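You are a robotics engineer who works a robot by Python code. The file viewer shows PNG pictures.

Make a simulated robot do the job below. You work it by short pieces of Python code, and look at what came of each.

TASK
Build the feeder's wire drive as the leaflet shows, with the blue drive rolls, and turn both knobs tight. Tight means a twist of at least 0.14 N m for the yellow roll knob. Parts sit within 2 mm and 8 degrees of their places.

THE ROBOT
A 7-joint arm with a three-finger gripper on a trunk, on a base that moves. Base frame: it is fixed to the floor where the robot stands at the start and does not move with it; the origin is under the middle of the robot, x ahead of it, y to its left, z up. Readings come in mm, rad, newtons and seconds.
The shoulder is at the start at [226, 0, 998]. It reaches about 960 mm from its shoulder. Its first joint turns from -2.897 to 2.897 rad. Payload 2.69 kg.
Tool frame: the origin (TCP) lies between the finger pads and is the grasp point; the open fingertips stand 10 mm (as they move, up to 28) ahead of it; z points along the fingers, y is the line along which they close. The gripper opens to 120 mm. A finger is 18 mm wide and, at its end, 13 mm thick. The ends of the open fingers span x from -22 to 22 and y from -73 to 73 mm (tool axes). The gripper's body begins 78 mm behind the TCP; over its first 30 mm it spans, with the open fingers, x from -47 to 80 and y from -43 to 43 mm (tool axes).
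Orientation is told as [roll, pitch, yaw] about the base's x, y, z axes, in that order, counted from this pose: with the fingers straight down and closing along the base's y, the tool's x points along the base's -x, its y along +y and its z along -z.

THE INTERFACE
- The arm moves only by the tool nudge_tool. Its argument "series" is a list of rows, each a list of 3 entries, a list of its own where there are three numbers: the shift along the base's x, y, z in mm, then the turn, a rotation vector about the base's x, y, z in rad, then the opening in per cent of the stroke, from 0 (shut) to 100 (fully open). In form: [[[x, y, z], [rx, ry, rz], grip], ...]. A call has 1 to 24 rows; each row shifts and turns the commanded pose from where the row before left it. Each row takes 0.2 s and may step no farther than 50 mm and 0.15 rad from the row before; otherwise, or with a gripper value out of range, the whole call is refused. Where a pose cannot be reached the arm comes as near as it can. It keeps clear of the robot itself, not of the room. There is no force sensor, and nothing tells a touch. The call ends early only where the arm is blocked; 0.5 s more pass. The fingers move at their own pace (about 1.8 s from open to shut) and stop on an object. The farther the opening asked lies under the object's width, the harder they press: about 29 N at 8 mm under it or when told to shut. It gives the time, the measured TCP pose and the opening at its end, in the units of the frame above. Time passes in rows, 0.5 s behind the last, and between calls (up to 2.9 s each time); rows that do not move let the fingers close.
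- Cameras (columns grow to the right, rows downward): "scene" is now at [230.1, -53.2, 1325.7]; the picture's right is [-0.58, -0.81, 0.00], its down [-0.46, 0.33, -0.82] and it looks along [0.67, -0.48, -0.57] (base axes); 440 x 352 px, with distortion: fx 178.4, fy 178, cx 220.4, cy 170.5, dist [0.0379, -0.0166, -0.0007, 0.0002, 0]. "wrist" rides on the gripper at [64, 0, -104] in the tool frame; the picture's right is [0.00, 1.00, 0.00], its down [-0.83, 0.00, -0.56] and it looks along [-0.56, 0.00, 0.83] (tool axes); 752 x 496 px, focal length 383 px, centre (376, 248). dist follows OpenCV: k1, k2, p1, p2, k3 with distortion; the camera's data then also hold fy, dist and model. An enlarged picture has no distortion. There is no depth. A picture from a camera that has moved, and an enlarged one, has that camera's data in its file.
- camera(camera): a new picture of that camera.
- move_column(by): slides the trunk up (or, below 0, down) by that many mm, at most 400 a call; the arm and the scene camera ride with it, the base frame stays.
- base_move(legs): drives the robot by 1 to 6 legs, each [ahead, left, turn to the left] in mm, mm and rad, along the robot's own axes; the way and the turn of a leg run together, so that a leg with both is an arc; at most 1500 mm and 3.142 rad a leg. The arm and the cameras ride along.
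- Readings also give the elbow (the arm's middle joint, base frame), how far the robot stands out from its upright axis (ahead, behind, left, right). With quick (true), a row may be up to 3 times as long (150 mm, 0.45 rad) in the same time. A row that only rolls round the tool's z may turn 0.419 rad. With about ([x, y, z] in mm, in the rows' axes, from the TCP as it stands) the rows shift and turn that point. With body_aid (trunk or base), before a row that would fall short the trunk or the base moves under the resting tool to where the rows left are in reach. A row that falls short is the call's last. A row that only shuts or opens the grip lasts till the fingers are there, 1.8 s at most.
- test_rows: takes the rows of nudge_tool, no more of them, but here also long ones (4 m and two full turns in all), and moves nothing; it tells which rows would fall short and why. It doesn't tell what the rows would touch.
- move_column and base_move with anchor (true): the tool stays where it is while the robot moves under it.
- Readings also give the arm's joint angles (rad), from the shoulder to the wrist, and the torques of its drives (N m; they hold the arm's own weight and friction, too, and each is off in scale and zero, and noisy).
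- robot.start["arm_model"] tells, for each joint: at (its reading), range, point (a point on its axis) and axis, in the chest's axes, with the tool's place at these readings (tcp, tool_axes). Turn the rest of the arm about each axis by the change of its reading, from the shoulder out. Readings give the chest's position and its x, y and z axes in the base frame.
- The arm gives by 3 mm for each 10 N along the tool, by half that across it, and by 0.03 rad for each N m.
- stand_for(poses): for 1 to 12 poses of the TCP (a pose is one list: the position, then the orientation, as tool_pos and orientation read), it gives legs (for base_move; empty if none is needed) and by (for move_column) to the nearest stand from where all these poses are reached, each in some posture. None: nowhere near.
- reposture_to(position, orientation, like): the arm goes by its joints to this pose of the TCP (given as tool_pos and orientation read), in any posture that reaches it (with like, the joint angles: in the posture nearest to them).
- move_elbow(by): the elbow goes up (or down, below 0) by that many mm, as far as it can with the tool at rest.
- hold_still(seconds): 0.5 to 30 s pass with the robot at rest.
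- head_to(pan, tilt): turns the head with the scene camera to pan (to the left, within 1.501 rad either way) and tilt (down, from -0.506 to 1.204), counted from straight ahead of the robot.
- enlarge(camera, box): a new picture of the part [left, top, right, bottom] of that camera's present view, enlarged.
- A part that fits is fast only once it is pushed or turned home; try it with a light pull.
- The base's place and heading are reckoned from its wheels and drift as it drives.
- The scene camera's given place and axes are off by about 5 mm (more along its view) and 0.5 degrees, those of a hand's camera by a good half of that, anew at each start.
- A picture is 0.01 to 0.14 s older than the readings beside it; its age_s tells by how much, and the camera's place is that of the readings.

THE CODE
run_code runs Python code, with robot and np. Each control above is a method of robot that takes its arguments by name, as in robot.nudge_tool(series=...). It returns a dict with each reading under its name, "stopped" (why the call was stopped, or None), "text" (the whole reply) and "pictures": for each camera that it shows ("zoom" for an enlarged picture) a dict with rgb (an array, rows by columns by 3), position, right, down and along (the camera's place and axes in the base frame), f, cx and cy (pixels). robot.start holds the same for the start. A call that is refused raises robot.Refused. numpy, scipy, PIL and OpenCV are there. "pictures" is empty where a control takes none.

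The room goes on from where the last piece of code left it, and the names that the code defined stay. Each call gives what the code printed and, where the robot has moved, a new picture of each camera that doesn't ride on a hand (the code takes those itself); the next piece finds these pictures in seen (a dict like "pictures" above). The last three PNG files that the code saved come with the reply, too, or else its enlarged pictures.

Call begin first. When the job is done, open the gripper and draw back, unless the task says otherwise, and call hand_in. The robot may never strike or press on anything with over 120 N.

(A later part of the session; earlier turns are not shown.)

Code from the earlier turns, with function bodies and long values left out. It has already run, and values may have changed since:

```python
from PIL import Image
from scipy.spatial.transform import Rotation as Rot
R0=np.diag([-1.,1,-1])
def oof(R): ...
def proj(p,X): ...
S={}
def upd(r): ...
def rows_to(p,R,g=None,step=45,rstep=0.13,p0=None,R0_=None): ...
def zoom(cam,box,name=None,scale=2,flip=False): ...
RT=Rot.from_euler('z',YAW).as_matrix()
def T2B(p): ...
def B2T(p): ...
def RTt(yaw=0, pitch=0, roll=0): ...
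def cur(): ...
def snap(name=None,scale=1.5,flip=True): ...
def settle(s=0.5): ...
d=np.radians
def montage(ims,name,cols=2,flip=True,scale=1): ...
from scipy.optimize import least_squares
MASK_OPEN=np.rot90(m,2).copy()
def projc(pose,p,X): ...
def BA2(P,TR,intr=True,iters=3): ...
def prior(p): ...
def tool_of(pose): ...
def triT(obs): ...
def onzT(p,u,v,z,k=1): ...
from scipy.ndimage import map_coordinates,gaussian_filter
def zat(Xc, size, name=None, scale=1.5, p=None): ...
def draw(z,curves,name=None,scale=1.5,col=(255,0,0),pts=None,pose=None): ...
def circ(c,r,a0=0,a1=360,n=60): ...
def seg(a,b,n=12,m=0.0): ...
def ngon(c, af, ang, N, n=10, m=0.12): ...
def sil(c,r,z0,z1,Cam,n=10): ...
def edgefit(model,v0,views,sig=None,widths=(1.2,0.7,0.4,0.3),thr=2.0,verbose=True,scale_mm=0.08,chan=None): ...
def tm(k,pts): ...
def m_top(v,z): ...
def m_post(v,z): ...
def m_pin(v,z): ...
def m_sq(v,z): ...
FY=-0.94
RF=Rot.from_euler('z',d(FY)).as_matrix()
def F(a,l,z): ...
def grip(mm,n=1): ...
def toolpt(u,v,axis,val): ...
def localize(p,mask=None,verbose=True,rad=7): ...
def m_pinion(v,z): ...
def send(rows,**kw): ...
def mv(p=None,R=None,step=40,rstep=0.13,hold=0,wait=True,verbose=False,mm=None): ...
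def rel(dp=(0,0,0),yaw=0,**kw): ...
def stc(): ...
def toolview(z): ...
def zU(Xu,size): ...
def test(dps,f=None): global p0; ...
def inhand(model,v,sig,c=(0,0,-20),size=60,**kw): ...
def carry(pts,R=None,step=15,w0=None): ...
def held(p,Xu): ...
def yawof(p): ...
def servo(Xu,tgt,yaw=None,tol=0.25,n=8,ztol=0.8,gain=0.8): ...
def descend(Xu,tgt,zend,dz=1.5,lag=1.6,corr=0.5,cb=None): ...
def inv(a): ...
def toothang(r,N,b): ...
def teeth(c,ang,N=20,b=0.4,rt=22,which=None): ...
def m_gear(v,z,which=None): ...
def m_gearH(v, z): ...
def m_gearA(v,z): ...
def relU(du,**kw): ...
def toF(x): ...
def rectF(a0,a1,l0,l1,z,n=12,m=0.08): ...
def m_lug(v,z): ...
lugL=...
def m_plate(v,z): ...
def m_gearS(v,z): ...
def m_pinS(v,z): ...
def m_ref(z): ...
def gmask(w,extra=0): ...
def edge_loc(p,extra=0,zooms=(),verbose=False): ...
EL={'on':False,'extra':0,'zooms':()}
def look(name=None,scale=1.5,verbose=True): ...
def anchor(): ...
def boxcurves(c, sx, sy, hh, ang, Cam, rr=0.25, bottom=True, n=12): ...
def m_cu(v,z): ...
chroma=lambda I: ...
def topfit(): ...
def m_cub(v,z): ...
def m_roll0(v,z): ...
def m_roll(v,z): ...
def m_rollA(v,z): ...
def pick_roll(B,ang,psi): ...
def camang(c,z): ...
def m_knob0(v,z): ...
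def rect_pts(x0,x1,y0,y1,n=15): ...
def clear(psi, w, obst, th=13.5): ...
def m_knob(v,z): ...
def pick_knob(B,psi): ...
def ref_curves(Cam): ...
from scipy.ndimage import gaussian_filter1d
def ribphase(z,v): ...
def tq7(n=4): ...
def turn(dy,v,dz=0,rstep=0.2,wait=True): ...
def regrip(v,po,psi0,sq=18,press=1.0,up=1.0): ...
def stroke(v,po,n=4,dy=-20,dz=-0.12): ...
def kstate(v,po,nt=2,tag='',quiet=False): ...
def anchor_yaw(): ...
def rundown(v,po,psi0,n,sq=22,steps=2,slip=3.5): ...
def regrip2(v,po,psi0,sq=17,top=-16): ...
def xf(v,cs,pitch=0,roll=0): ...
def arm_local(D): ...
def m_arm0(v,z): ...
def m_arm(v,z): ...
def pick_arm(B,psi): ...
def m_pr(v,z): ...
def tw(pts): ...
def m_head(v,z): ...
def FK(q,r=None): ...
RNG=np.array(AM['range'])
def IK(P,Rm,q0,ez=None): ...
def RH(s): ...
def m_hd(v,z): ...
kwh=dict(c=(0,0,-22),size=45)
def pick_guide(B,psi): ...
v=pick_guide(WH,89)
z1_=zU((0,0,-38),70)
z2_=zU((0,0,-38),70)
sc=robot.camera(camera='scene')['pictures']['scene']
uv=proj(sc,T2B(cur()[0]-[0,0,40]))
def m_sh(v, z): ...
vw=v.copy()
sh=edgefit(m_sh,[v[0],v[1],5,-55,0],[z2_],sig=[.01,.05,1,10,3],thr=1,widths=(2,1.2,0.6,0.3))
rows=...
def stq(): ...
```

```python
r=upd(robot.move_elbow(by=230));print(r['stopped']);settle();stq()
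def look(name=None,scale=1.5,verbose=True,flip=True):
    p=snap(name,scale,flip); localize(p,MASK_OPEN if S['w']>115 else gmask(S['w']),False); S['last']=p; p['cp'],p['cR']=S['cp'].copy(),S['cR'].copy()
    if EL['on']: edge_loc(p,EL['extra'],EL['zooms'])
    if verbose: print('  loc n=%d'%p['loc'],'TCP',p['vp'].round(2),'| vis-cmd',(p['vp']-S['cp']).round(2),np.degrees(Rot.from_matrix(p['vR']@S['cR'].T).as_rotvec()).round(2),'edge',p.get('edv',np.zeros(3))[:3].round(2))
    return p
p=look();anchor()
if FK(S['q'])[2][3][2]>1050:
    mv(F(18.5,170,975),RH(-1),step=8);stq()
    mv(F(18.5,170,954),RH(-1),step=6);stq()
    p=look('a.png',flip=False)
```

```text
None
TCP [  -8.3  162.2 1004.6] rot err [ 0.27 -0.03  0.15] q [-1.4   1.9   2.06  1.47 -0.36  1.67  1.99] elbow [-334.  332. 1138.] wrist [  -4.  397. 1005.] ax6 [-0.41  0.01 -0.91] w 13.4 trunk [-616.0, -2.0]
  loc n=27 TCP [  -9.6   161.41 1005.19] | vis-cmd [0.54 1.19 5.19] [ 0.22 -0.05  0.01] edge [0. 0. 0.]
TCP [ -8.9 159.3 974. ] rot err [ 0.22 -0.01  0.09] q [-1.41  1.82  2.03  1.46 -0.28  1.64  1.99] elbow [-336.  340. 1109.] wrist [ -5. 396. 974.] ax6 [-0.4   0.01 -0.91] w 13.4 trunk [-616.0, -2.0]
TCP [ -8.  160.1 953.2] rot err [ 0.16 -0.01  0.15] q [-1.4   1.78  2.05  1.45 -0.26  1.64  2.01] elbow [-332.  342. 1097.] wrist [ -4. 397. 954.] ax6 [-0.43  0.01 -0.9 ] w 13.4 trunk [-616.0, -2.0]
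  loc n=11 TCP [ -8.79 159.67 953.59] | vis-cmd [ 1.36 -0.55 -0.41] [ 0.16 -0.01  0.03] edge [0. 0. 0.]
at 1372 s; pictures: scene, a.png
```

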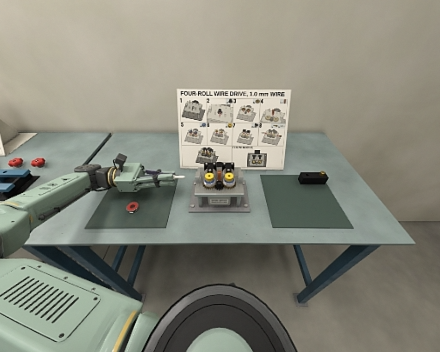

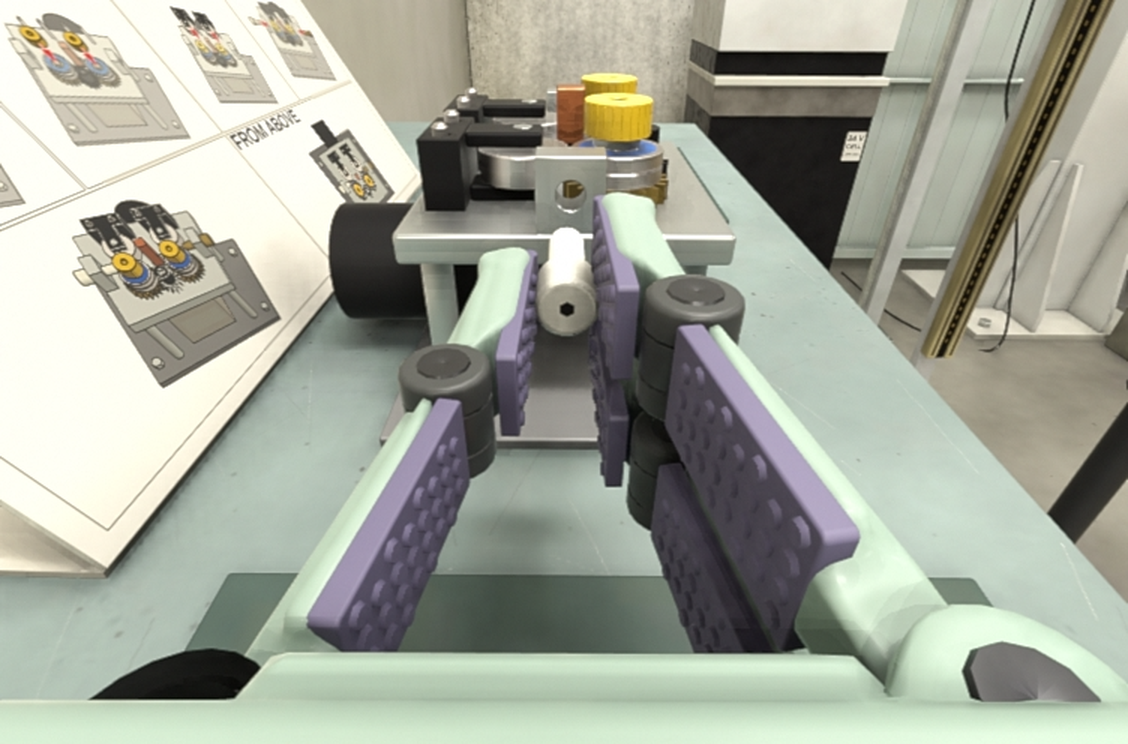

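```python
def circF(a,l,zz,r,a0=0,a1=360,n=40):
    t=np.radians(np.linspace(a0,a1,n));return np.array([F(a+r*np.cos(x),l,zz+r*np.sin(x)) for x in t])
def lug_face(s,r1=5.9,a0=0,a1=360):
    L=75.0*s
    return [circF(18.45,L,954,r1,a0,a1)]+[seg(F(18.45+k*11.95,L,958),F(18.45+k*11.95,L,966),10) for k in(1,-1)]+[seg(F(8.5,L-s*13.7,967.7),F(28.4,L-s*13.7,967.7),14)]
def guide_curves(p,Cam,top):
    # guide in T from its in-hand place
    Rm=p['vR']@R0;cu=Rm.T@(Cam-p['vp'])
    cs=sil(top,4.84,top[2]-40,top[2]-28,cu,8)+[circ([top[0],top[1],top[2]-40.2],4.84,110,250,20)]
    return [c@Rm.T+p['vp'] for c in cs]
z=zat(F(18.45,75,950),70);z['noflip']=True
def m_lf(v,z): return [c+RF@np.array(v[:3]) for c in lug_face(1,v[3])]
vl=edgefit(m_lf,[0,0,0,5.9],[z],sig=[1,.4,1,1],thr=1,widths=(1.2,0.8,0.5,0.3))
draw(z,m_lf(vl,z)+guide_curves(p,z['pose'][0],vw[:3])+[circF(18.45+vl[0],61,954+vl[2],5.1)],'a.png',1.6)
sc=robot.camera(camera='scene')['pictures']['scene'];zs=zoom('scene',[160,160,210,200],'b.png',2)
```

```text
fit [-0.03  0.1   0.51  5.45] inl 54/74 med 0.067 sd [0.04 0.35 0.12 0.04]
at 1372 s; pictures: a.png, b.png
```

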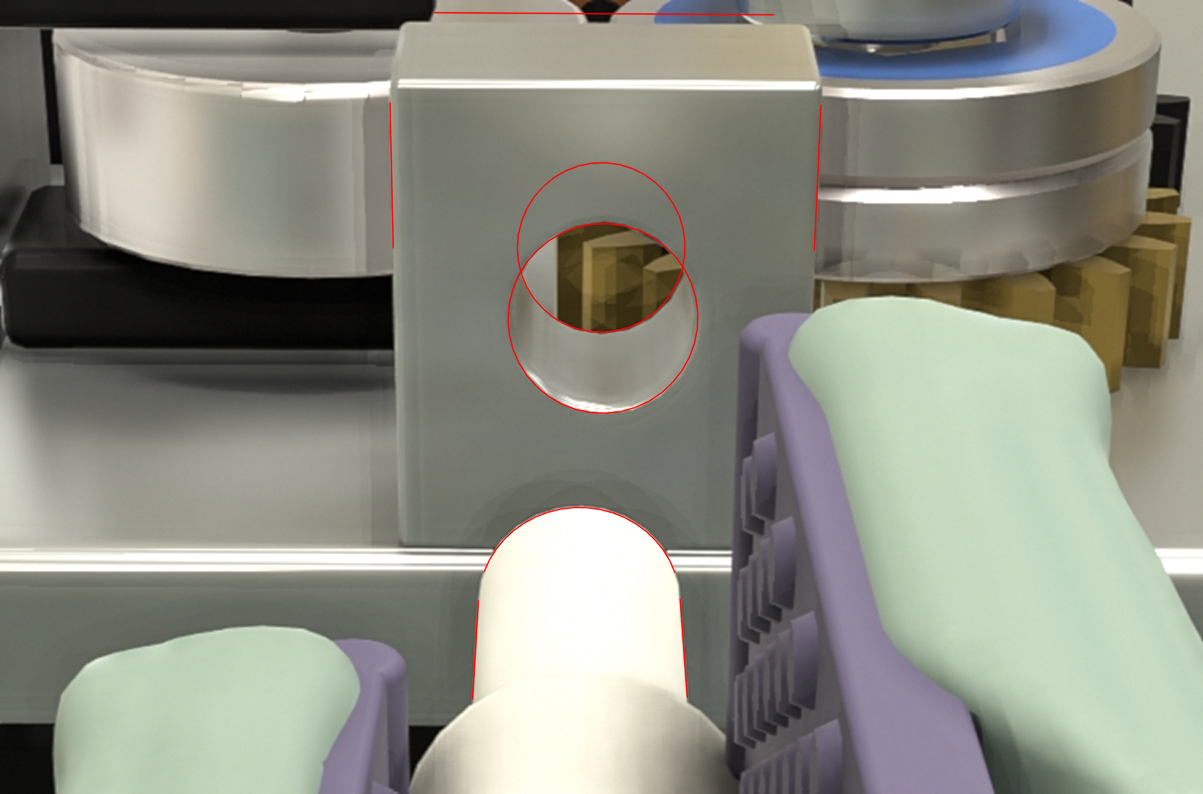

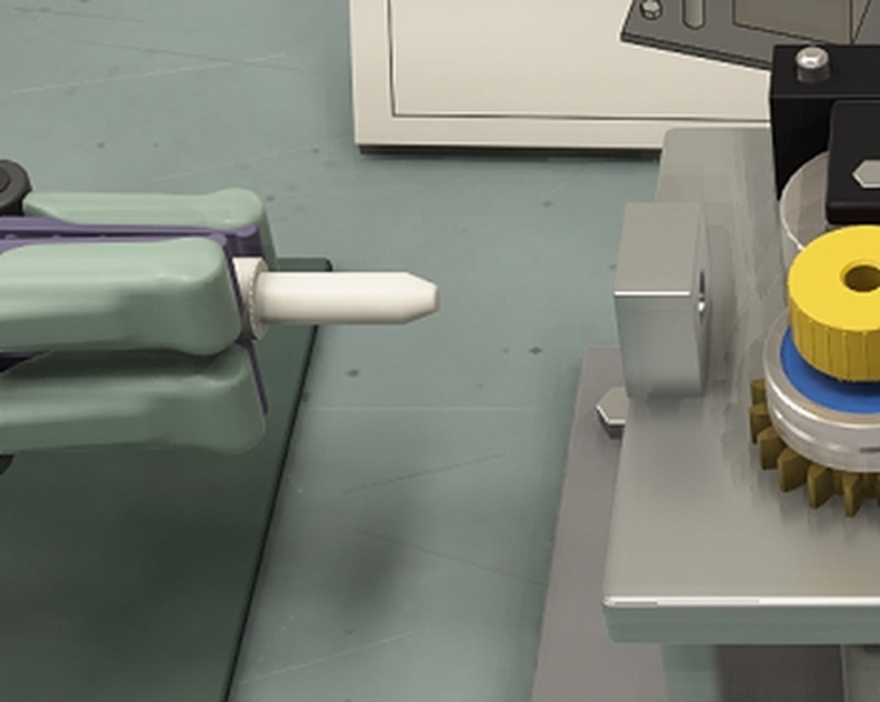

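```python
def lug_face(s,r1=5.45,a0=0,a1=360):
    L=75.0*s
    return [circF(18.45,L,954,r1,a0,a1)]+[seg(F(18.45+k*11.85,L,958),F(18.45+k*11.85,L,965.5),14) for k in(1,-1)]+[seg(F(8.5,L-s*13.7,967.2),F(28.4,L-s*13.7,967.2),14)]
def gstate(s,top,tag='',name=None):
    p=look(verbose=False);z=zat(F(18.45,75*s,955),60);z['noflip']=True
    hb=toF(held(p,[top[0],top[1],top[2]-15]));gap=hb[1]*s-75
    arc=(0,360) if gap>45 else (20,160)
    def m(v,z):
        cs=lug_face(s,5.45,*arc);return [c+RF@np.array(v[:3]) for c in (cs if gap>22 else cs[1:])]
    vl=edgefit(m,[0,0,0],[z],sig=[1,.3,1],thr=1,widths=(1.2,0.8,0.5,0.3),verbose=False)
    k=min(max(gap,0),25);q=toF(held(p,[top[0],top[1],top[2]-15-k]))-vl
    err=np.array([18.45-q[0],0,954-q[2]]);gap=gap-vl[1]*s
    ax=RF.T@p['vR'][:,2];vc=RF.T@(p['vp']-RF@vl-S['cp'])
    print(tag,'gap %.2f'%gap,'err a,z',err[[0,2]].round(2),'lugfit',vl.round(2),'axis tilt',np.degrees(ax[[0,2]]).round(2),'vis-cmd',vc.round(2),'w',S['w'],'n',p['loc'])
    if name: draw(z,m(vl,z)+guide_curves(p,z['pose'][0],top),name,1.4)
    return gap,err,vc
def advance(s,top,gend,dl=3,lag=2.0,corr=0.5):
    gap,err,vc=gstate(s,top);l0=vc[1]*s
    while True:
        lg=vc[1]*s-l0
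        if lg>lag: print('resistance',round(lg,2));return False
        if gap-lg<=gend+0.2: return True
        c=np.clip(err*corr,-.5,.5) if np.abs(err).max()>0.25 else np.zeros(3)
        rel(RF@(c+[0,-s*min(dl,max(0.5,gap-lg-gend)),0]),step=1.5);gap,err,vc=gstate(s,top)
def approach(s,top,g0=37):
    gap,err,vc=gstate(s,top)
    rel(RF@(err+[0,-s*(gap-g0),0]),step=5)
    for i in range(5):
        gap,err,vc=gstate(s,top,name='a.png')
        if np.abs(err).max()<0.4: break
        rel(RF@err*0.8)
top=vw[:3]
approach(1,top)
ok=advance(1,top,15,dl=3)
gstate(1,top,name='a.png');zs=zoom('scene',[170,160,220,200],'b.png',2)
```

```text
gap 65.50 err a,z [-1.41  1.29] lugfit [-0.    0.06  0.43] axis tilt [ 0.03 -0.16] vis-cmd [ 1.37 -0.58 -0.88] w 13.4 n 11
 gap 36.57 err a,z [ 0.37 -0.26] lugfit [ 0.37 -0.01  0.55] axis tilt [ 0.03 -0.22] vis-cmd [ 1.   -1.02 -0.57] w 13.4 n 10
 gap 37.05 err a,z [ 0.36 -0.41] lugfit [0.73 0.02 0.24] axis tilt [ 0.05 -0.22] vis-cmd [ 0.99 -0.54 -0.41] w 13.4 n 7
 gap 32.98 err a,z [ 0.48 -0.21] lugfit [ 0.28 -0.01  0.53] axis tilt [ 0.  -0.2] vis-cmd [ 0.74 -1.6  -0.43] w 13.4 n 8
 gap 30.13 err a,z [0.45 0.53] lugfit [ 0.24 -0.01  0.69] axis tilt [ 0.04 -0.23] vis-cmd [ 0.49 -1.45 -1.04] w 13.4 n 10
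 gap 28.07 err a,z [0.31 0.49] lugfit [0.   0.02 0.49] axis tilt [-0.01 -0.2 ] vis-cmd [ 0.46 -0.51 -1.29] w 13.4 n 12
 gap 25.06 err a,z [ 0.29 -0.39] lugfit [0.1  0.07 0.37] axis tilt [ 0.1  -0.17] vis-cmd [ 0.22 -0.52 -0.68] w 13.4 n 9
 gap 21.66 err a,z [0.53 0.28] lugfit [ 0.08 -0.    0.38] axis tilt [0.05 0.08] vis-cmd [-0.12 -0.92 -1.39] w 13.4 n 10
 gap 18.37 err a,z [0.02 0.45] lugfit [ 0.15 -0.01  0.07] axis tilt [ 0.01 -0.01] vis-cmd [ 0.16 -1.22 -1.62] w 13.4 n 11
 gap 15.67 err a,z [0.37 0.14] lugfit [ 0.2  -0.01  0.34] axis tilt [-0.    0.02] vis-cmd [-0.19 -0.91 -1.55] w 13.4 n 10
 gap 13.97 err a,z [0.3  0.37] lugfit [0.19 0.02 0.29] axis tilt [0.11 0.1 ] vis-cmd [-0.4  -1.57 -1.91] w 13.4 n 10
 gap 14.80 err a,z [0.37 0.12] lugfit [ 0.25  0.05 -0.97] axis tilt [0.12 0.06] vis-cmd [-0.47 -0.74 -1.64] w 13.4 n 7
at 1385 s; pictures: scene, a.png, b.png
```

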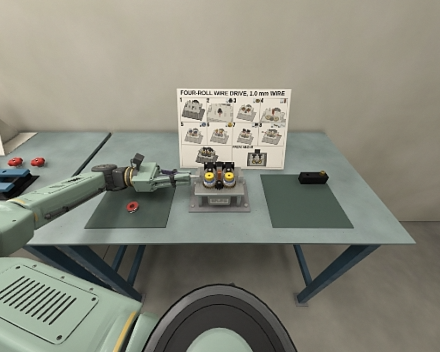

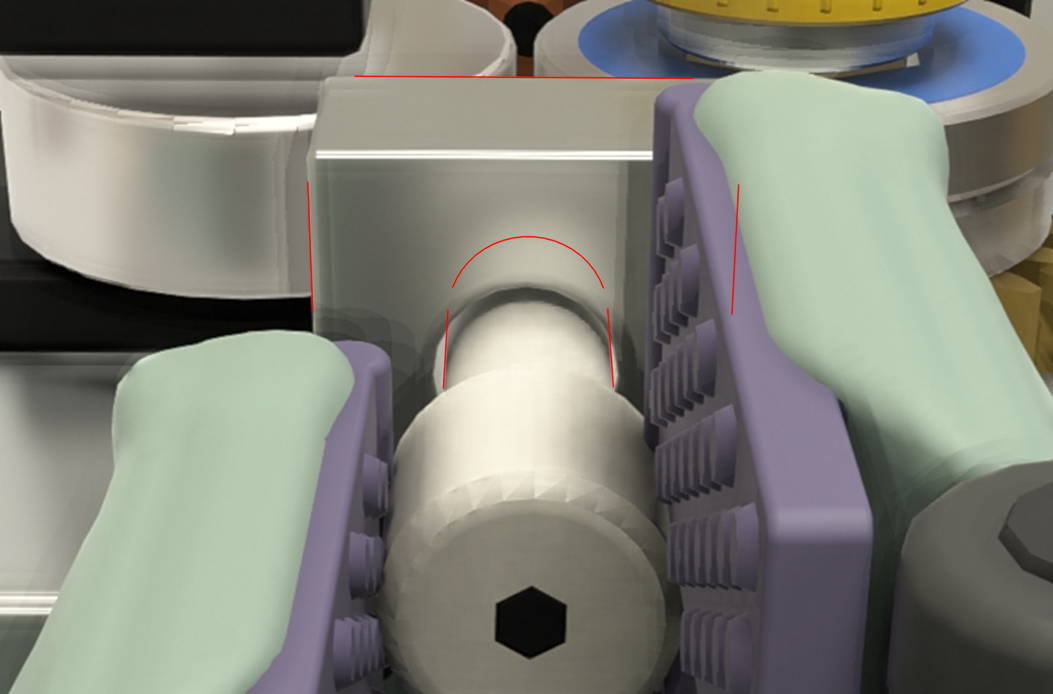

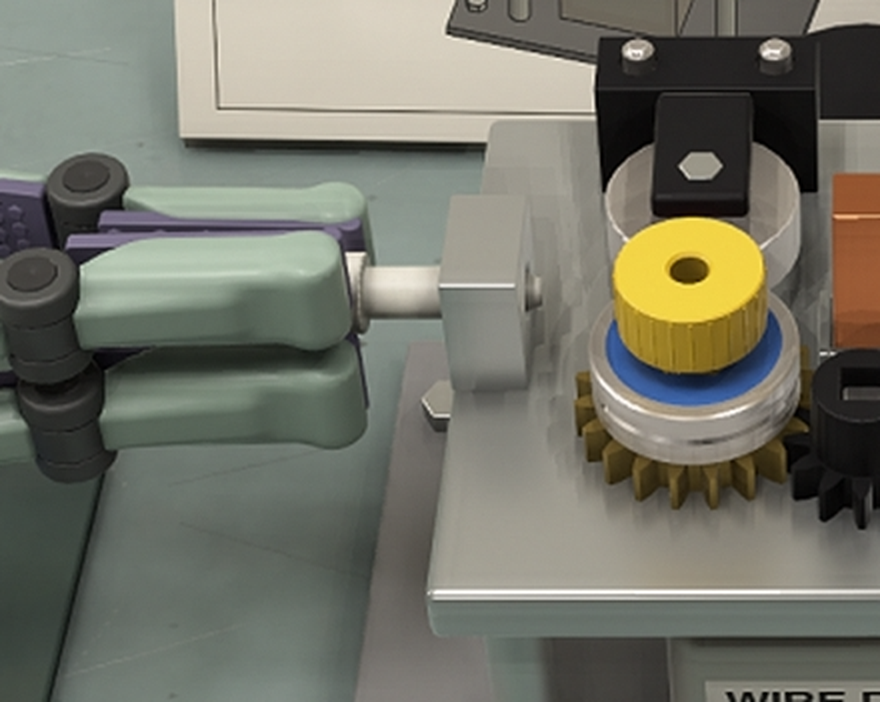

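```python
ok=advance(1,top,-4,dl=2,lag=3,corr=0)
v2,i2=inhand(m_hd,vw,[.3,1,3,30],**kwh)
gstate(1,top,name='a.png');zs=zoom('scene',[175,162,215,194],'b.png',2)
```

```text
gap 14.07 err a,z [0.3  0.33] lugfit [0.12 0.04 0.26] axis tilt [0.11 0.1 ] vis-cmd [-0.4  -1.47 -1.88] w 13.4 n 8
 gap 11.70 err a,z [-0.07  0.39] lugfit [ 0.07 -0.01  0.35] axis tilt [0.05 0.04] vis-cmd [ 0.03 -1.84 -1.89] w 13.4 n 7
 gap 11.70 err a,z [0.02 0.09] lugfit [ 0.11 -0.05  0.5 ] axis tilt [0.02 0.07] vis-cmd [-0.04  0.17 -1.61] w 13.4 n 8
 gap 8.83 err a,z [-0.38 -0.5 ] lugfit [ 0.03 -0.02  0.46] axis tilt [-0.03 -0.01] vis-cmd [ 0.39 -0.71 -0.97] w 13.4 n 10
 gap 6.73 err a,z [-0.41 -0.56] lugfit [-0.29 -0.04  0.5 ] axis tilt [-0.   -0.03] vis-cmd [ 0.4  -0.8  -0.89] w 13.4 n 10
 gap 5.37 err a,z [-0.5  -0.42] lugfit [ 0.12 -0.04 -0.05] axis tilt [-0.04  0.08] vis-cmd [ 0.52 -0.17 -1.1 ] w 13.4 n 9
 gap 3.53 err a,z [-0.29 -0.42] lugfit [-0.03  0.04 -0.07] axis tilt [-0.   -0.02] vis-cmd [ 0.28 -0.01 -1.04] w 13.4 n 5
 gap 2.71 err a,z [-1.01 -0.89] lugfit [ 0.53 -0.02 -0.15] axis tilt [-0.15 -0.  ] vis-cmd [ 1.09  1.17 -0.58] w 13.4 n 7
 gap 0.45 err a,z [-0.53 -0.8 ] lugfit [ 0.3   0.02 -0.8 ] axis tilt [-0.22 -0.07] vis-cmd [ 0.64  0.91 -0.64] w 13.4 n 6
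 gap -0.55 err a,z [-1.16 -0.64] lugfit [-0.06  0.02 -0.6 ] axis tilt [-0.17 -0.07] vis-cmd [ 1.24  1.91 -0.8 ] w 13.4 n 7
resistance 3.38
  fit [  0.25   0.07 -14.11 -91.12] inl 84/92 med 0.048 sd [0.16 0.04 0.31 6.2 ]
 gap -1.13 err a,z [-1.29 -0.45] lugfit [-0.36 -0.05  0.51] axis tilt [-0.19 -0.03] vis-cmd [ 1.38  1.33 -1.01] w 13.4 n 8
at 1395 s; pictures: scene, a.png, b.png
```

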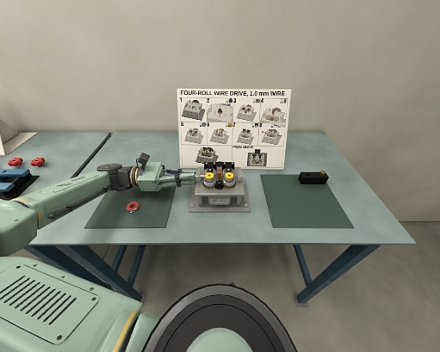

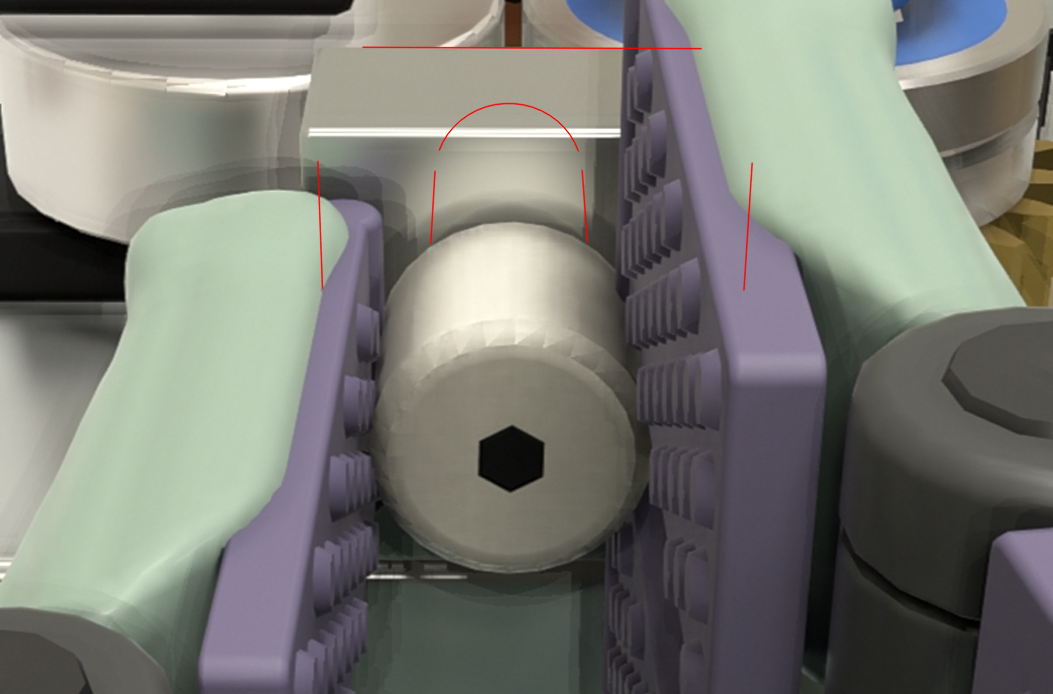

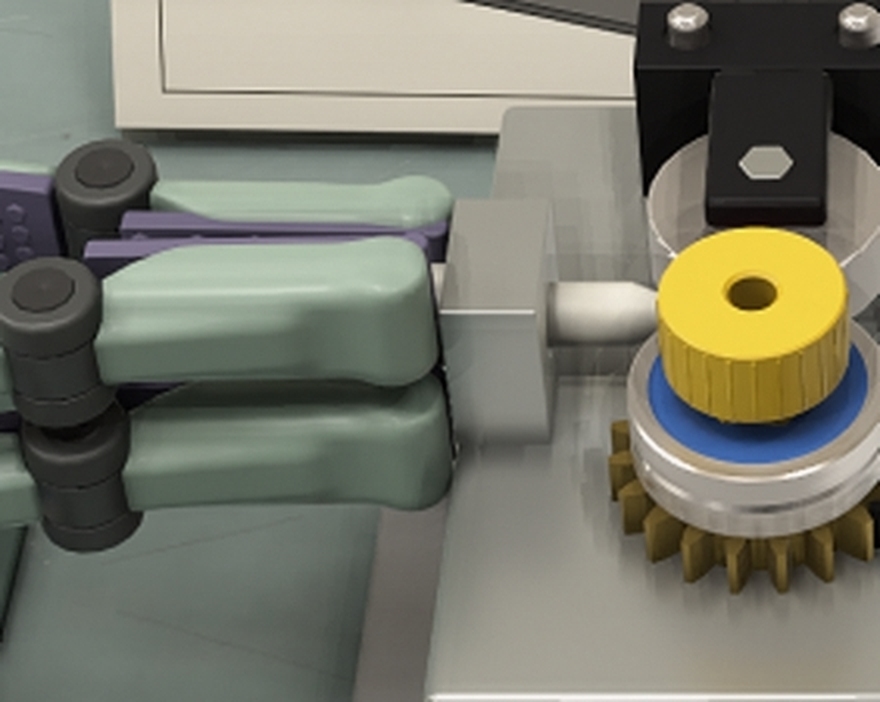

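```python
def lugrow():
    # image row of the lug's bright front top edge -> distance of the lug's face from the TCP
    look(verbose=False);z=zU((-6,0,-26),45);g=z['rgb'].astype(float).mean(2)
    vv=edgefit(m_hd,vw_,[z],sig=[.01,1,3,30],thr=1,widths=(1.5,1,.5,.3),verbose=False)
    zs_=np.arange(-45,-22,0.05);uv=np.array([projc(z['pose'],z,np.c_[np.full(len(zs_),vw_[0]-13.0),np.full(len(zs_),y),zs_]) for y in np.linspace(-6,2,9)])
    pr=map_coordinates(g,[uv[...,1]-.5,uv[...,0]-.5],order=1).mean(0);pr=gaussian_filter1d(pr,6)-gaussian_filter1d(pr,40)
    S['z']=z;return round(zs_[pr.argmax()],2),vv[2].round(2),(RF.T@(cur()[0]-S['cp'])).round(1),S['w']
vw_=vw.copy();print(lugrow())
for i in range(3):
    rel(RF@[0,-1,0],step=1);print('push',lugrow())
for i in range(9):
    rel(RF@[0,1,0],step=1);x=lugrow();print('back',i+1,x)
    if x[0]<-31.5: break
Image.fromarray(S['z']['rgb']).save('a.png')
```

```text
(np.float64(-27.0), np.float64(-14.08), array([ 1.6,  2.3, -0.9]), 13.4)
push (np.float64(-27.3), np.float64(-14.08), array([ 1.5,  3.2, -1.1]), 13.4)
push (np.float64(-27.45), np.float64(-14.09), array([ 1.4,  4.3, -1.1]), 13.4)
push (np.float64(-27.65), np.float64(-14.09), array([ 1.4,  5.3, -1.2]), 13.4)
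back 1 (np.float64(-27.85), np.float64(-14.09), array([ 1.6,  4.2, -1.3]), 13.4)
back 2 (np.float64(-28.75), np.float64(-14.09), array([ 1.3,  2.8, -3.4]), 13.4)
back 3 (np.float64(-28.8), np.float64(-14.1), array([ 1.3,  1.8, -3.4]), 13.4)
back 4 (np.float64(-28.8), np.float64(-14.1), array([ 1.3,  0.8, -3.4]), 13.4)
back 5 (np.float64(-28.9), np.float64(-14.1), array([ 1.3, -0.2, -3.4]), 13.4)
back 6 (np.float64(-30.0), np.float64(-14.12), array([ 1.2,  0.6, -1.3]), 13.4)
back 7 (np.float64(-31.15), np.float64(-14.14), array([-0.5,  0.1, -1.6]), 13.4)
back 8 (np.float64(-32.25), np.float64(-14.15), array([-0.2,  1.2, -1.1]), 13.4)
at 1406 s; pictures: scene, a.png
```

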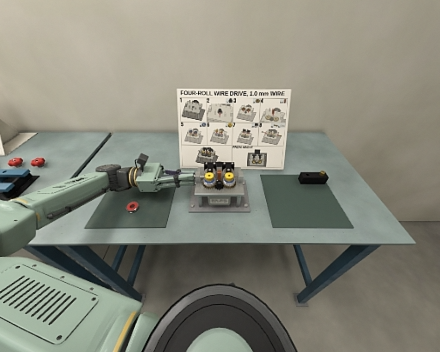

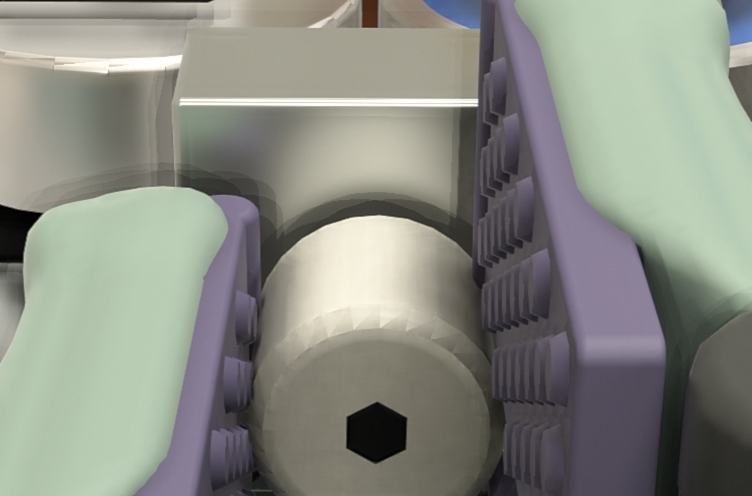

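```python
for i in range(4):
    rel(RF@[0,-2,0],step=1);print('push',lugrow())
zs1=zoom('scene',[175,162,215,194])
rel(RF@[0,2,0],step=1);grip(24);settle()
rel(RF@[0,25,0],step=4);
zs2=zoom('scene',[175,162,215,194]);montage([zs1['rgb'],zs2['rgb']],'b.png',flip=False,scale=1.7)
```

```text
push (np.float64(-29.55), np.float64(-14.12), array([ 1.2, -0.4, -2.1]), 13.4)
push (np.float64(-29.2), np.float64(-14.11), array([ 0.7,  1.4, -2.3]), 13.4)
push (np.float64(-28.6), np.float64(-14.12), array([ 0.3,  3.4, -2.1]), 13.4)
push (np.float64(-28.5), np.float64(-14.12), array([ 0.3,  5.4, -2.1]), 13.4)
at 1416 s; pictures: scene, b.png
```

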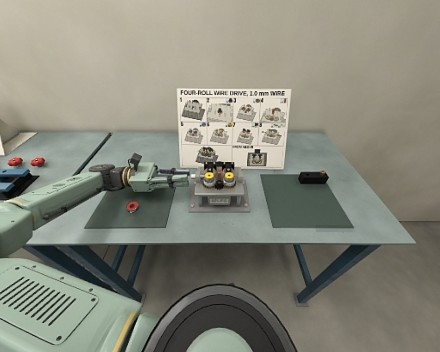

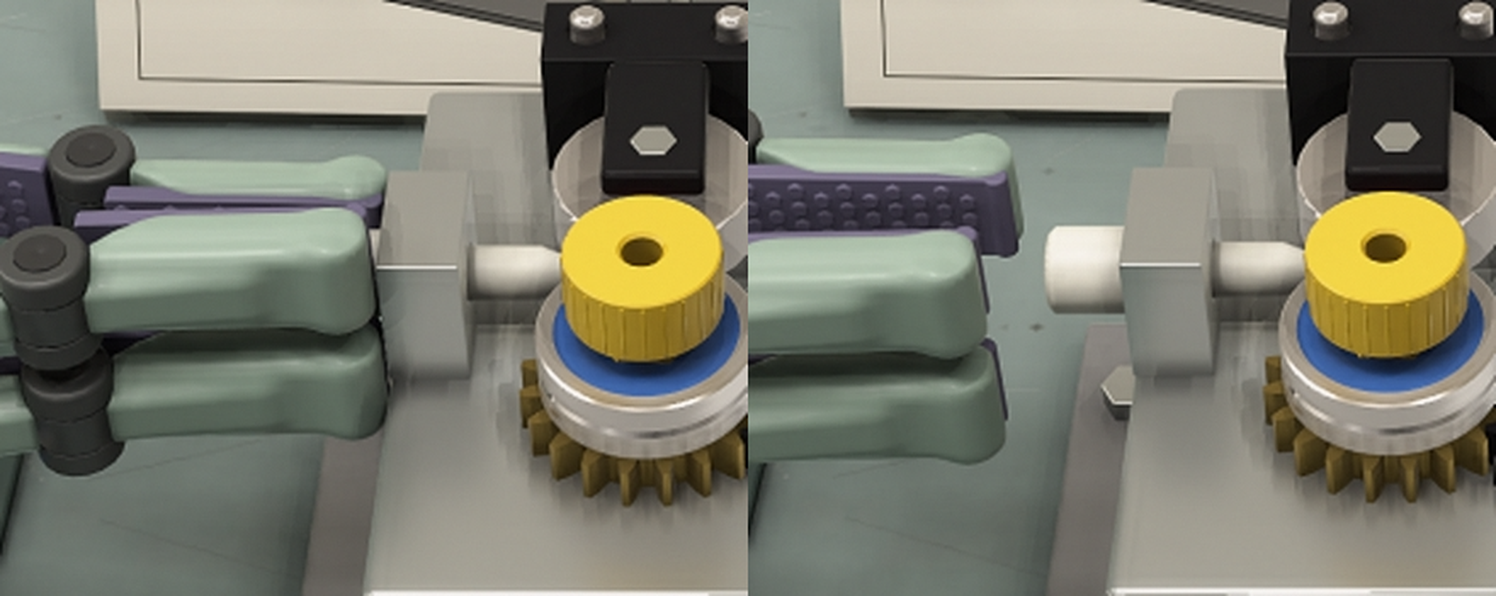

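```python
mv(F(18.5,165,955),step=15,wait=False);mv([-13,165,1045],step=20);stq()
mv([-13,165,1050],RTt(d(89)),rstep=0.1);stq()
mv([20,70,1035],RTt(d(FY)),mm=100);p=look();anchor();stq()
z=zat(F(18.45,68,954),85)
def m_guideS(v,z,s=1):
    # v: gap between head and lug, da, dz
    a,zz=18.45+v[1],954.2+v[2];L=75+v[0];C=toF(z['pose'][0]);ph=np.arctan2(C[2]-zz,C[0]-a);D=np.hypot(C[2]-zz,C[0]-a);out=[]
    for r,l0,l1 in[(7.5,L+2,L+13),(4.84,L-24,L-17)]:
        for k in(1,-1):
            t=ph+k*np.arccos(r/D);out.append(seg(F(a+r*np.cos(t),s*l0,zz+r*np.sin(t)),F(a+r*np.cos(t),s*l1,zz+r*np.sin(t)),8))
    out.append(circF(a,s*(L+14.8),zz,6.8,np.degrees(ph)-60,np.degrees(ph)+60,20));return out
vg=edgefit(m_guideS,[0,0,0],[z],sig=[2,1,.01],thr=1)
draw(z,m_guideS(vg,z)+m_lug(lugL,z),'a.png',1.5)
for P in([-150,-10,1100],[-170,-10,1130],[-150,-10,1080]):
    q,e=IK(np.array(P,float),RTt(d(FY)),S['q']);q2,e2=IK(np.array(P,float),RTt(d(FY)),q*np.array([-1,1,-1,1,-1,1,-1]));print(P,q.round(2),round(e,1),q2.round(2),round(e2,1),FK(q2)[2][3].round())
```

```text
TCP [ -13.   165.  1043.6] rot err [-0.01  0.01  0.15] q [-1.46  1.87  1.91  1.48 -0.32  1.66  1.86] elbow [-354.  339. 1134.] wrist [ -10.  401. 1043.] ax6 [-0.29  0.   -0.96] w 23.5 trunk [-616.0, -2.0]
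TCP [ -12.   165.  1048.9] rot err [0.06 0.06 0.04] q [-1.39  2.    1.25  1.78  1.08  1.77  1.08] elbow [-333.  309. 1196.] wrist [ -13.  165. 1283.] ax6 [ 0.49  0.87 -0.  ] w 23.5 trunk [-616.0, -2.0]
  loc n=63 TCP [  20.31   71.37 1033.01] | vis-cmd [ 0.31  1.37 -1.99] [-0.07  0.17  0.06] edge [0. 0. 0.]
TCP [  20.8   71.4 1032.5] rot err [ 0.01 -0.05  0.02] q [-1.12  1.87  1.2   1.78  1.18  1.85  2.38] elbow [-247.  289. 1156.] wrist [  20.   73. 1267.] ax6 [ 0.7   0.71 -0.  ] w 100.6 trunk [-616.0, -2.0]
  fit [-0.68  0.68 -0.  ] inl 50/52 med 0.019 sd [0.05 0.04 0.01]
[-150, -10, 1100] [-1.28  2.01  0.84  2.14  0.78  1.85  2.  ] 0.0 [ 1.31  2.   -0.84  2.14 -0.79  1.86 -2.01] 0.0 [-320. -303. 1208.]
[-170, -10, 1130] [-1.31  2.05  0.76  2.11  0.7   1.89  1.99] 0.0 [ 1.33  2.03 -0.75  2.11 -0.71  1.91 -1.99] 0.0 [-332. -299. 1221.]
[-150, -10, 1080] [-1.28  1.99  0.87  2.19  0.81  1.82  1.99] 0.0 [ 1.31  1.97 -0.87  2.19 -0.81  1.83 -2.  ] 0.0 [-319. -308. 1199.]
at 1426 s; pictures: scene, a.png
```

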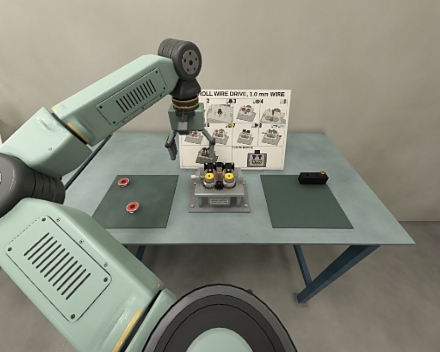

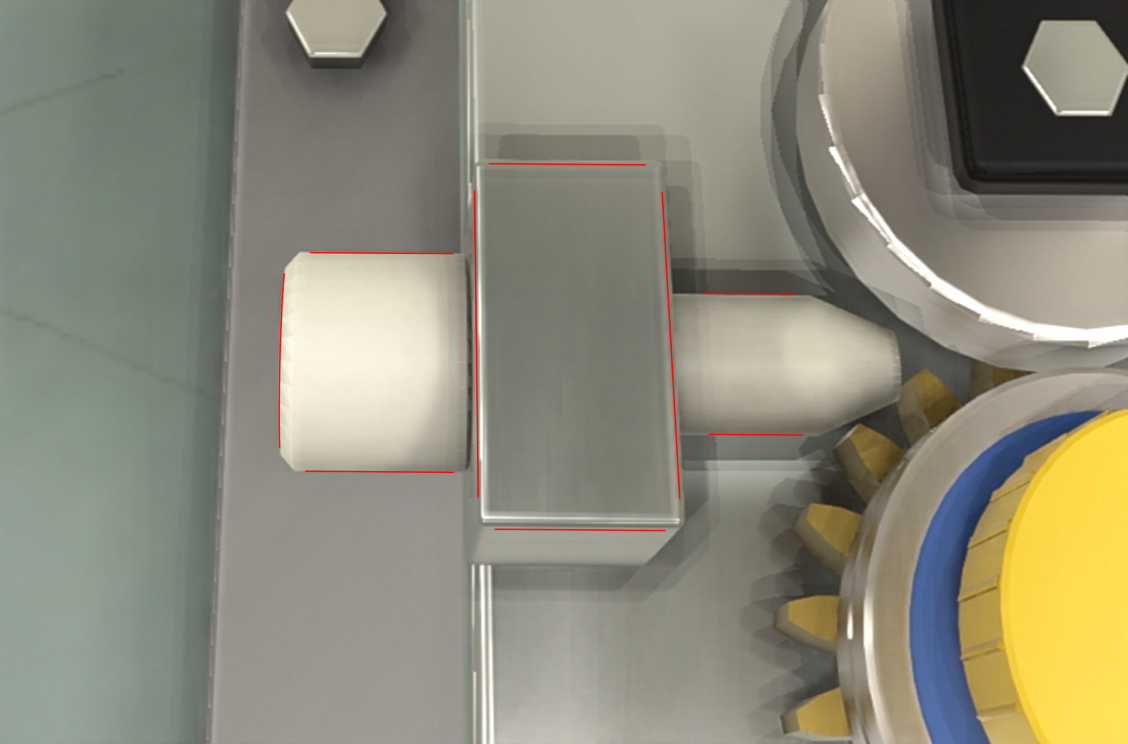

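```python
mv([-60,30,1070],wait=False,mm=40);P=np.array([-170,-10,1120.]);mv(P,RTt(d(FY)));stq()
q2,e2=IK(P,RTt(d(FY)),S['q']*np.array([-1,1,-1,1,-1,1,-1]))
for t in np.linspace(0,1,7):
    f=FK(S['q']*(1-t)+q2*t);print(f[0].round(),np.degrees(np.arccos(-f[1][2,2])).round(),f[2][3].round())
try:
    r=upd(robot.reposture_to(position=T2B(P).tolist(),orientation=oof(RT@RTt(d(FY))).tolist(),like=q2.tolist()));print(r['stopped']);settle();stq()
except robot.Refused as ex: print('refused',ex)
```

```text
TCP [-170.8   -9.1 1119.2] rot err [ 0.28 -0.12  0.08] q [-1.3   2.02  0.76  2.14  0.72  1.89  1.96] elbow [-317.  292. 1218.] wrist [-172.  -10. 1354.] ax6 [0.93 0.37 0.  ] w 39.7 trunk [-616.0, -2.0]
[-171.   -9. 1119.] 0.0 [-317.  292. 1218.]
[-282. -112. 1169.] 7.0 [-210.  221. 1222.]
[-407.  -98. 1203.] 12.0 [-140.  116. 1224.]
[-458.   -1. 1215.] 13.0 [-117.   -8. 1224.]
[-401.   93. 1204.] 12.0 [-143. -131. 1222.]
[-275.   99. 1171.] 7.0 [-217. -235. 1218.]
code108:5: RuntimeWarning: invalid value encountered in arccos
  f=FK(S['q']*(1-t)+q2*t);print(f[0].round(),np.degrees(np.arccos(-f[1][2,2])).round(),f[2][3].round())
[-170.  -10. 1120.] nan [-327. -303. 1212.]
refused it found no way there; nothing moved
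at 1429 s; pictures: scene
```

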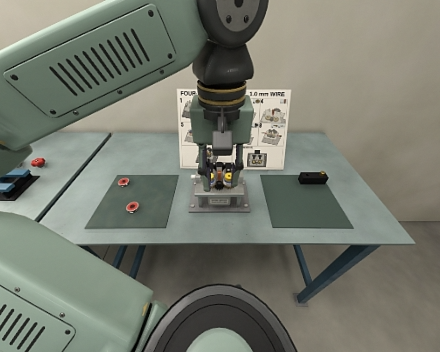

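```python
W=np.array([-50,200,1450.]);az=d(28)
Rfw=Rot.from_euler('z',az).as_matrix()@Rot.from_euler('y',d(-90)).as_matrix()@R0
Pfw=W+235*Rfw[:,2];print(Pfw,Rfw[:,2],Rfw[:,0])
def IK3(P,Rm,q0,q3):
    def res(q):
        f=FK(q);return np.r_[f[0]-P,300*Rot.from_matrix(f[1]@Rm.T).as_rotvec(),300*(q[2]-q3),0.1*(q-q0)]
    s=least_squares(res,np.clip(q0,RNG[:,0]+.02,RNG[:,1]-.02),bounds=(RNG[:,0],RNG[:,1]));return s.x,np.abs(s.fun[:7]).max()
q=np.array([-1.2,2.0,0.8,1.2,0.8,1.0,1.0]);QS=[]
for q3 in[0.9,0.6,0.3,0,-0.3,-0.6,-0.9]:
    q,e=IK3(Pfw,Rfw,q,q3);QS.append(q);f=FK(q);print(q.round(2),round(e,1),f[2][3].round(), FK((QS[-1]+QS[max(0,len(QS)-2)])/2)[0].round())
Rmid=Rot.from_euler('z',az/2).as_matrix()@Rot.from_euler('y',d(-45)).as_matrix()@R0;Pmid=np.array([30,120,1230.])
rows=rows_to(T2B(Pmid),RT@Rmid,None,45,0.12,T2B(S['cp']),RT@S['cR'])+rows_to(T2B(Pfw),RT@Rfw,None,45,0.12,T2B(Pmid),RT@Rmid)
print(len(rows),robot.test_rows(series=rows)['text'])
```

```text
[ 157.493  310.326 1450.   ] [ 0.883  0.469 -0.   ] [-0. -0. -1.]
[-1.28  2.02  0.9   1.41  2.27  1.09  2.35] 0.0 [-309.  291. 1214.] [ 157.  310. 1450.]
[-1.03  1.8   0.6   1.41  2.56  1.31  2.6 ] 0.0 [-232.  282. 1148.] [ 157.  303. 1459.]
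[-0.77  1.67  0.3   1.41  2.85  1.43  2.87] 0.0 [-163.  235. 1108.] [ 155.  305. 1459.]
[-0.68  1.64  0.11  1.42  2.86  1.47  3.  ] 33.4 [-145.  216. 1099.] [ 151.  313. 1452.]
[-0.62  1.62 -0.02  1.44  2.86  1.51  3.  ] 83.6 [-134.  204. 1092.] [ 140.  320. 1450.]
[-0.56  1.61 -0.15  1.47  2.86  1.55  3.  ] 133.6 [-124.  190. 1087.] [ 128.  324. 1446.]
[-0.49  1.61 -0.29  1.5   2.86  1.58  3.  ] 183.6 [-114.  174. 1084.] [ 117.  329. 1440.]
15 every row is in reach
at 1429 s; pictures: scene
```

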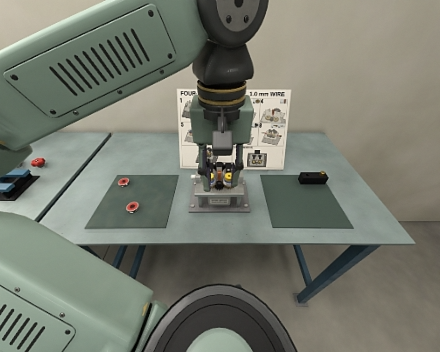

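```python
def IKw(Wp,q0,q3):
    def res(x):
        q=np.r_[x[0],x[1],q3,x[2],0,0,0];return FK(q)[2][5]-Wp
    s=least_squares(res,[q0[0],min(q0[1],2.1),q0[3]],bounds=(RNG[[0,1,3],0],RNG[[0,1,3],1]));return np.r_[s.x[0],s.x[1],q3,s.x[2]],np.abs(s.fun).max()
arm={};q=np.array([-1.28,2.02,.9,1.41])
for q3 in[0.8,0.4,0,-0.4,-0.8]:
    q,e=IKw(W,q,q3);arm[q3]=q
qend,e=IK(np.array([-60,-200,1100.]),RTt(d(FY)),np.array([1.5,1.9,-1.1,1.8,-1.1,1.9,-2.5]));print(qend,e)
qmid,e=IKw(np.array([-70,0,1420.]),arm[-0.8],-0.85)
WP=[S['q'].copy(),np.r_[(S['q'][:4]+arm[0.8])/2,0.7,1.6,1.7],np.r_[arm[0.8],0.6,1.0,1.2],np.r_[arm[0.8],0.5,0.45,0.7],np.r_[arm[0.4],0.25,0.4,0.35],np.r_[arm[0],0,0.4,0],np.r_[arm[-0.4],-0.25,0.4,-0.35],np.r_[arm[-0.8],-0.5,0.45,-0.7],np.r_[qmid,-0.7,1.0,-1.3],np.r_[(qmid+qend[:4])/2,-0.9,1.5,-1.9],qend]
for a,b in zip(WP[:-1],WP[1:]):
    for t in(0.5,1):
        q=a*(1-t)+b*t;f=FK(q);print(t,q.round(2),'TCP',f[0].round(),'elbow',f[2][3].round(),'wrist',f[2][5].round())
```

```text
[ 1.459  1.933 -1.055  1.763 -1.078  1.966 -2.63 ] 3.894127235008413e-05
0.5 [-1.27  2.    0.77  1.96  0.71  1.74  1.83] TCP [-121.  -35. 1168.] elbow [-309.  293. 1211.] wrist [-137.   32. 1393.]
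1 [-1.25  1.98  0.78  1.78  0.7   1.6   1.7 ] TCP [ -65.  -43. 1226.] elbow [-300.  293. 1204.] wrist [-104.   82. 1422.]
0.5 [-1.23  1.96  0.79  1.59  0.65  1.3   1.45] TCP [   4.  -47. 1321.] elbow [-292.  293. 1197.] wrist [ -75.  139. 1442.]
1 [-1.2   1.94  0.8   1.41  0.6   1.    1.2 ] TCP [  72.    1. 1423.] elbow [-283.  293. 1190.] wrist [ -50.  200. 1450.]
0.5 [-1.2   1.94  0.8   1.41  0.55  0.72  0.95] TCP [  88.   12. 1485.] elbow [-283.  293. 1190.] wrist [ -50.  200. 1450.]
1 [-1.2   1.94  0.8   1.41  0.5   0.45  0.7 ] TCP [  96.   41. 1543.] elbow [-283.  293. 1190.] wrist [ -50.  200. 1450.]
0.5 [-1.03  1.82  0.6   1.41  0.38  0.43  0.52] TCP [  31.   29. 1605.] elbow [-232.  279. 1155.] wrist [ -54.  191. 1458.]
1 [-0.86  1.71  0.4   1.41  0.25  0.4   0.35] TCP [ -20.   68. 1642.] elbow [-184.  254. 1118.] wrist [ -50.  200. 1450.]
0.5 [-0.68  1.67  0.2   1.41  0.12  0.4   0.18] TCP [ -81.  103. 1673.] elbow [-145.  213. 1108.] wrist [ -56.  195. 1458.]
1 [-0.5   1.63  0.    1.41  0.    0.4   0.  ] TCP [-112.  167. 1675.] elbow [-112.  167. 1095.] wrist [ -50.  200. 1450.]
0.5 [-0.32  1.67 -0.2   1.41 -0.12  0.4  -0.18] TCP [-148.  228. 1673.] elbow [ -91.  114. 1108.] wrist [ -57.  198. 1458.]
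1 [-0.14  1.71 -0.4   1.41 -0.25  0.4  -0.35] TCP [-144.  298. 1642.] elbow [ -79.   59. 1118.] wrist [ -50.  200. 1450.]
0.5 [ 0.03  1.82 -0.6   1.41 -0.38  0.43 -0.52] TCP [-148.  362. 1605.] elbow [ -85.    5. 1155.] wrist [ -59.  202. 1458.]
1 [ 0.2   1.94 -0.8   1.41 -0.5   0.45 -0.7 ] TCP [-102.  410. 1543.] elbow [-101.  -45. 1189.] wrist [ -50.  200. 1450.]
0.5 [ 0.59  1.97 -0.82  1.56 -0.6   0.72 -1.  ] TCP [ -58.  327. 1441.] elbow [-146. -161. 1201.] wrist [ -49.   92. 1440.]
1 [ 0.98  2.01 -0.85  1.72 -0.7   1.   -1.3 ] TCP [ -14.  207. 1323.] elbow [-229. -250. 1213.] wrist [ -70.    0. 1420.]
0.5 [ 1.1   1.99 -0.9   1.73 -0.8   1.25 -1.6 ] TCP [  16.  115. 1245.] elbow [-258. -275. 1205.] wrist [ -56.  -47. 1400.]
1 [ 1.22  1.97 -0.95  1.74 -0.9   1.5  -1.9 ] TCP [  19.    8. 1180.] elbow [-290. -296. 1197.] wrist [ -50.  -96. 1379.]
0.5 [ 1.34  1.95 -1.    1.75 -0.99  1.73 -2.26] TCP [  -7. -100. 1131.] elbow [-324. -314. 1189.] wrist [ -51. -148. 1358.]
1 [ 1.46  1.93 -1.05  1.76 -1.08  1.97 -2.63] TCP [ -60. -200. 1100.] elbow [-361. -328. 1181.] wrist [ -60. -200. 1335.]
at 1429 s; pictures: none, as the robot has not moved
```

```python
def goq(q):
    f=FK(q)
    r=upd(robot.reposture_to(position=T2B(f[0]).tolist(),orientation=oof(RT@f[1]).tolist(),like=q.tolist()))
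    S['cp'],S['cR']=f[0].copy(),f[1].copy()
    print(r['stopped'],'dq',(S['q']-q).round(2),'elbow',B2T(r['elbow']).round(),'TCP',cur()[0].round(),r['trunk travel left (down, up)'])
    if r['stopped'] or np.abs(S['q']-q).max()>0.5: raise RuntimeError('off plan')
for k,q in enumerate(WP[1:]): goq(q)
settle();stq();p=look('a.png')
```

```text
None dq [-0.02  0.02  0.01 -0.01 -0.03 -0.01  0.02] elbow [-309.  291. 1208.] TCP [ -66.  -44. 1231.] [-616.0, -2.0]
None dq [-0.    0.01  0.   -0.01 -0.01  0.01  0.  ] elbow [-286.  292. 1194.] TCP [  72.    1. 1426.] [-616.0, -2.0]
None dq [-0.01  0.01  0.01 -0.01 -0.03  0.01  0.01] elbow [-284.  294. 1194.] TCP [  96.   43. 1546.] [-616.0, -2.0]
None dq [-0.18  0.11  0.21 -0.01 -0.71  0.02  0.5 ] elbow [-237.  282. 1151.] TCP [ -20.   68. 1645.] [-616.0, -2.0]
Traceback (most recent call last):
  File "code111", line 8, in <module>
    for k,q in enumerate(WP[1:]): goq(q)
                                  ~~~^^^
  File "code111", line 7, in goq
    if r['stopped'] or np.abs(S['q']-q).max()>0.5: raise RuntimeError('off plan')
                                                   ^^^^^^^^^^^^^^^^^^^^^^^^^^^^^^
RuntimeError: off plan
at 1436 s; pictures: scene
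```

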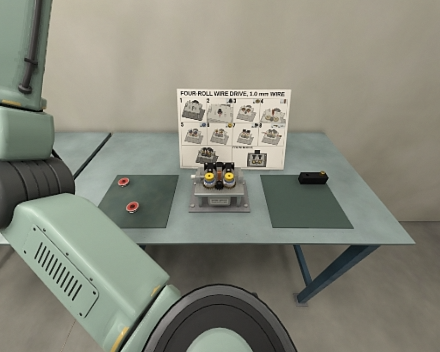

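```python
def goq(q):
    f=FK(q)
    r=upd(robot.reposture_to(position=T2B(f[0]).tolist(),orientation=oof(RT@f[1]).tolist(),like=q.tolist()))
    S['cp'],S['cR']=f[0].copy(),f[1].copy()
    print(r['stopped'],'q',S['q'].round(2),'dq',(S['q']-q).round(2),'elbow',B2T(r['elbow']).round(),'TCP',cur()[0].round())
    if r['stopped']: raise RuntimeError('stopped')
for q in WP[5:8]:
    try: goq(q)
    except robot.Refused as ex: print('refused',ex);break
```

```text
None q [-0.51  1.64  0.01  1.4  -0.02  0.4   0.01] dq [-0.01  0.01  0.01 -0.01 -0.02 -0.    0.01] elbow [-114.  171. 1096.] TCP [-113.  167. 1677.]
None q [-0.15  1.7  -0.39  1.41 -0.28  0.4  -0.33] dq [-0.01 -0.    0.01  0.   -0.03  0.    0.02] elbow [ -80.   63. 1118.] TCP [-145.  297. 1643.]
None q [ 0.18  1.93 -0.79  1.4  -0.52  0.46 -0.69] dq [-0.02 -0.    0.01 -0.01 -0.03  0.01  0.01] elbow [ -98.  -42. 1188.] TCP [-102.  410. 1549.]
at 1440 s; pictures: scene
```

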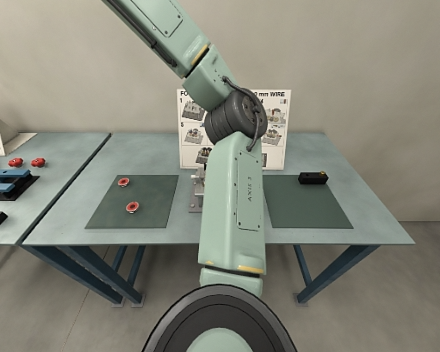

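```python
for q in WP[8:]:
    goq(q)
settle();S['cp'],S['cR']=cur();mv([-50,-190,1040],RTt(d(-45)),mm=100);stq();p=look('a.png');anchor()
rows=rows_to(T2B([45,-381,1000]),RT@RTt(d(-91)),None,45,0.12,T2B(S['cp']),RT@S['cR'])+rows_to(T2B([45,-381,928]),RT@RTt(d(-91)),None,45,0.12,T2B([45,-381,1000]),RT@RTt(d(-91)))
print(robot.test_rows(series=rows)['text'])
```

```text
None q [ 0.95  2.   -0.83  1.71 -0.74  1.02 -1.28] dq [-0.02 -0.02  0.02 -0.01 -0.04  0.02  0.02] elbow [-223. -248. 1210.] TCP [ -12.  206. 1327.]
None q [ 1.19  1.96 -0.93  1.73 -0.92  1.53 -1.88] dq [-0.02 -0.02  0.02 -0.01 -0.02  0.03  0.02] elbow [-280. -297. 1194.] TCP [  19.    8. 1184.]
None q [ 1.44  1.91 -1.02  1.76 -1.1   2.   -2.61] dq [-0.02 -0.03  0.03 -0.   -0.02  0.04  0.02] elbow [-356. -330. 1175.] TCP [ -61. -201. 1104.]
TCP [ -47.7 -190.2 1040.2] rot err [ 0.28  0.12 -0.32] q [ 1.5   1.96 -1.21  1.87 -1.08  1.78 -1.86] elbow [-372. -329. 1186.] wrist [ -49. -192. 1276.] ax6 [-0.47  0.88  0.  ] w 99.6 trunk [-616.0, -2.0]
  loc n=0 TCP [ -48.5  -191.02 1040.24] | vis-cmd [ 1.5  -1.02  0.24] [ 0.26  0.13 -0.39] edge [0. 0. 0.]
every row is in reach
at 1449 s; pictures: scene, a.png
```

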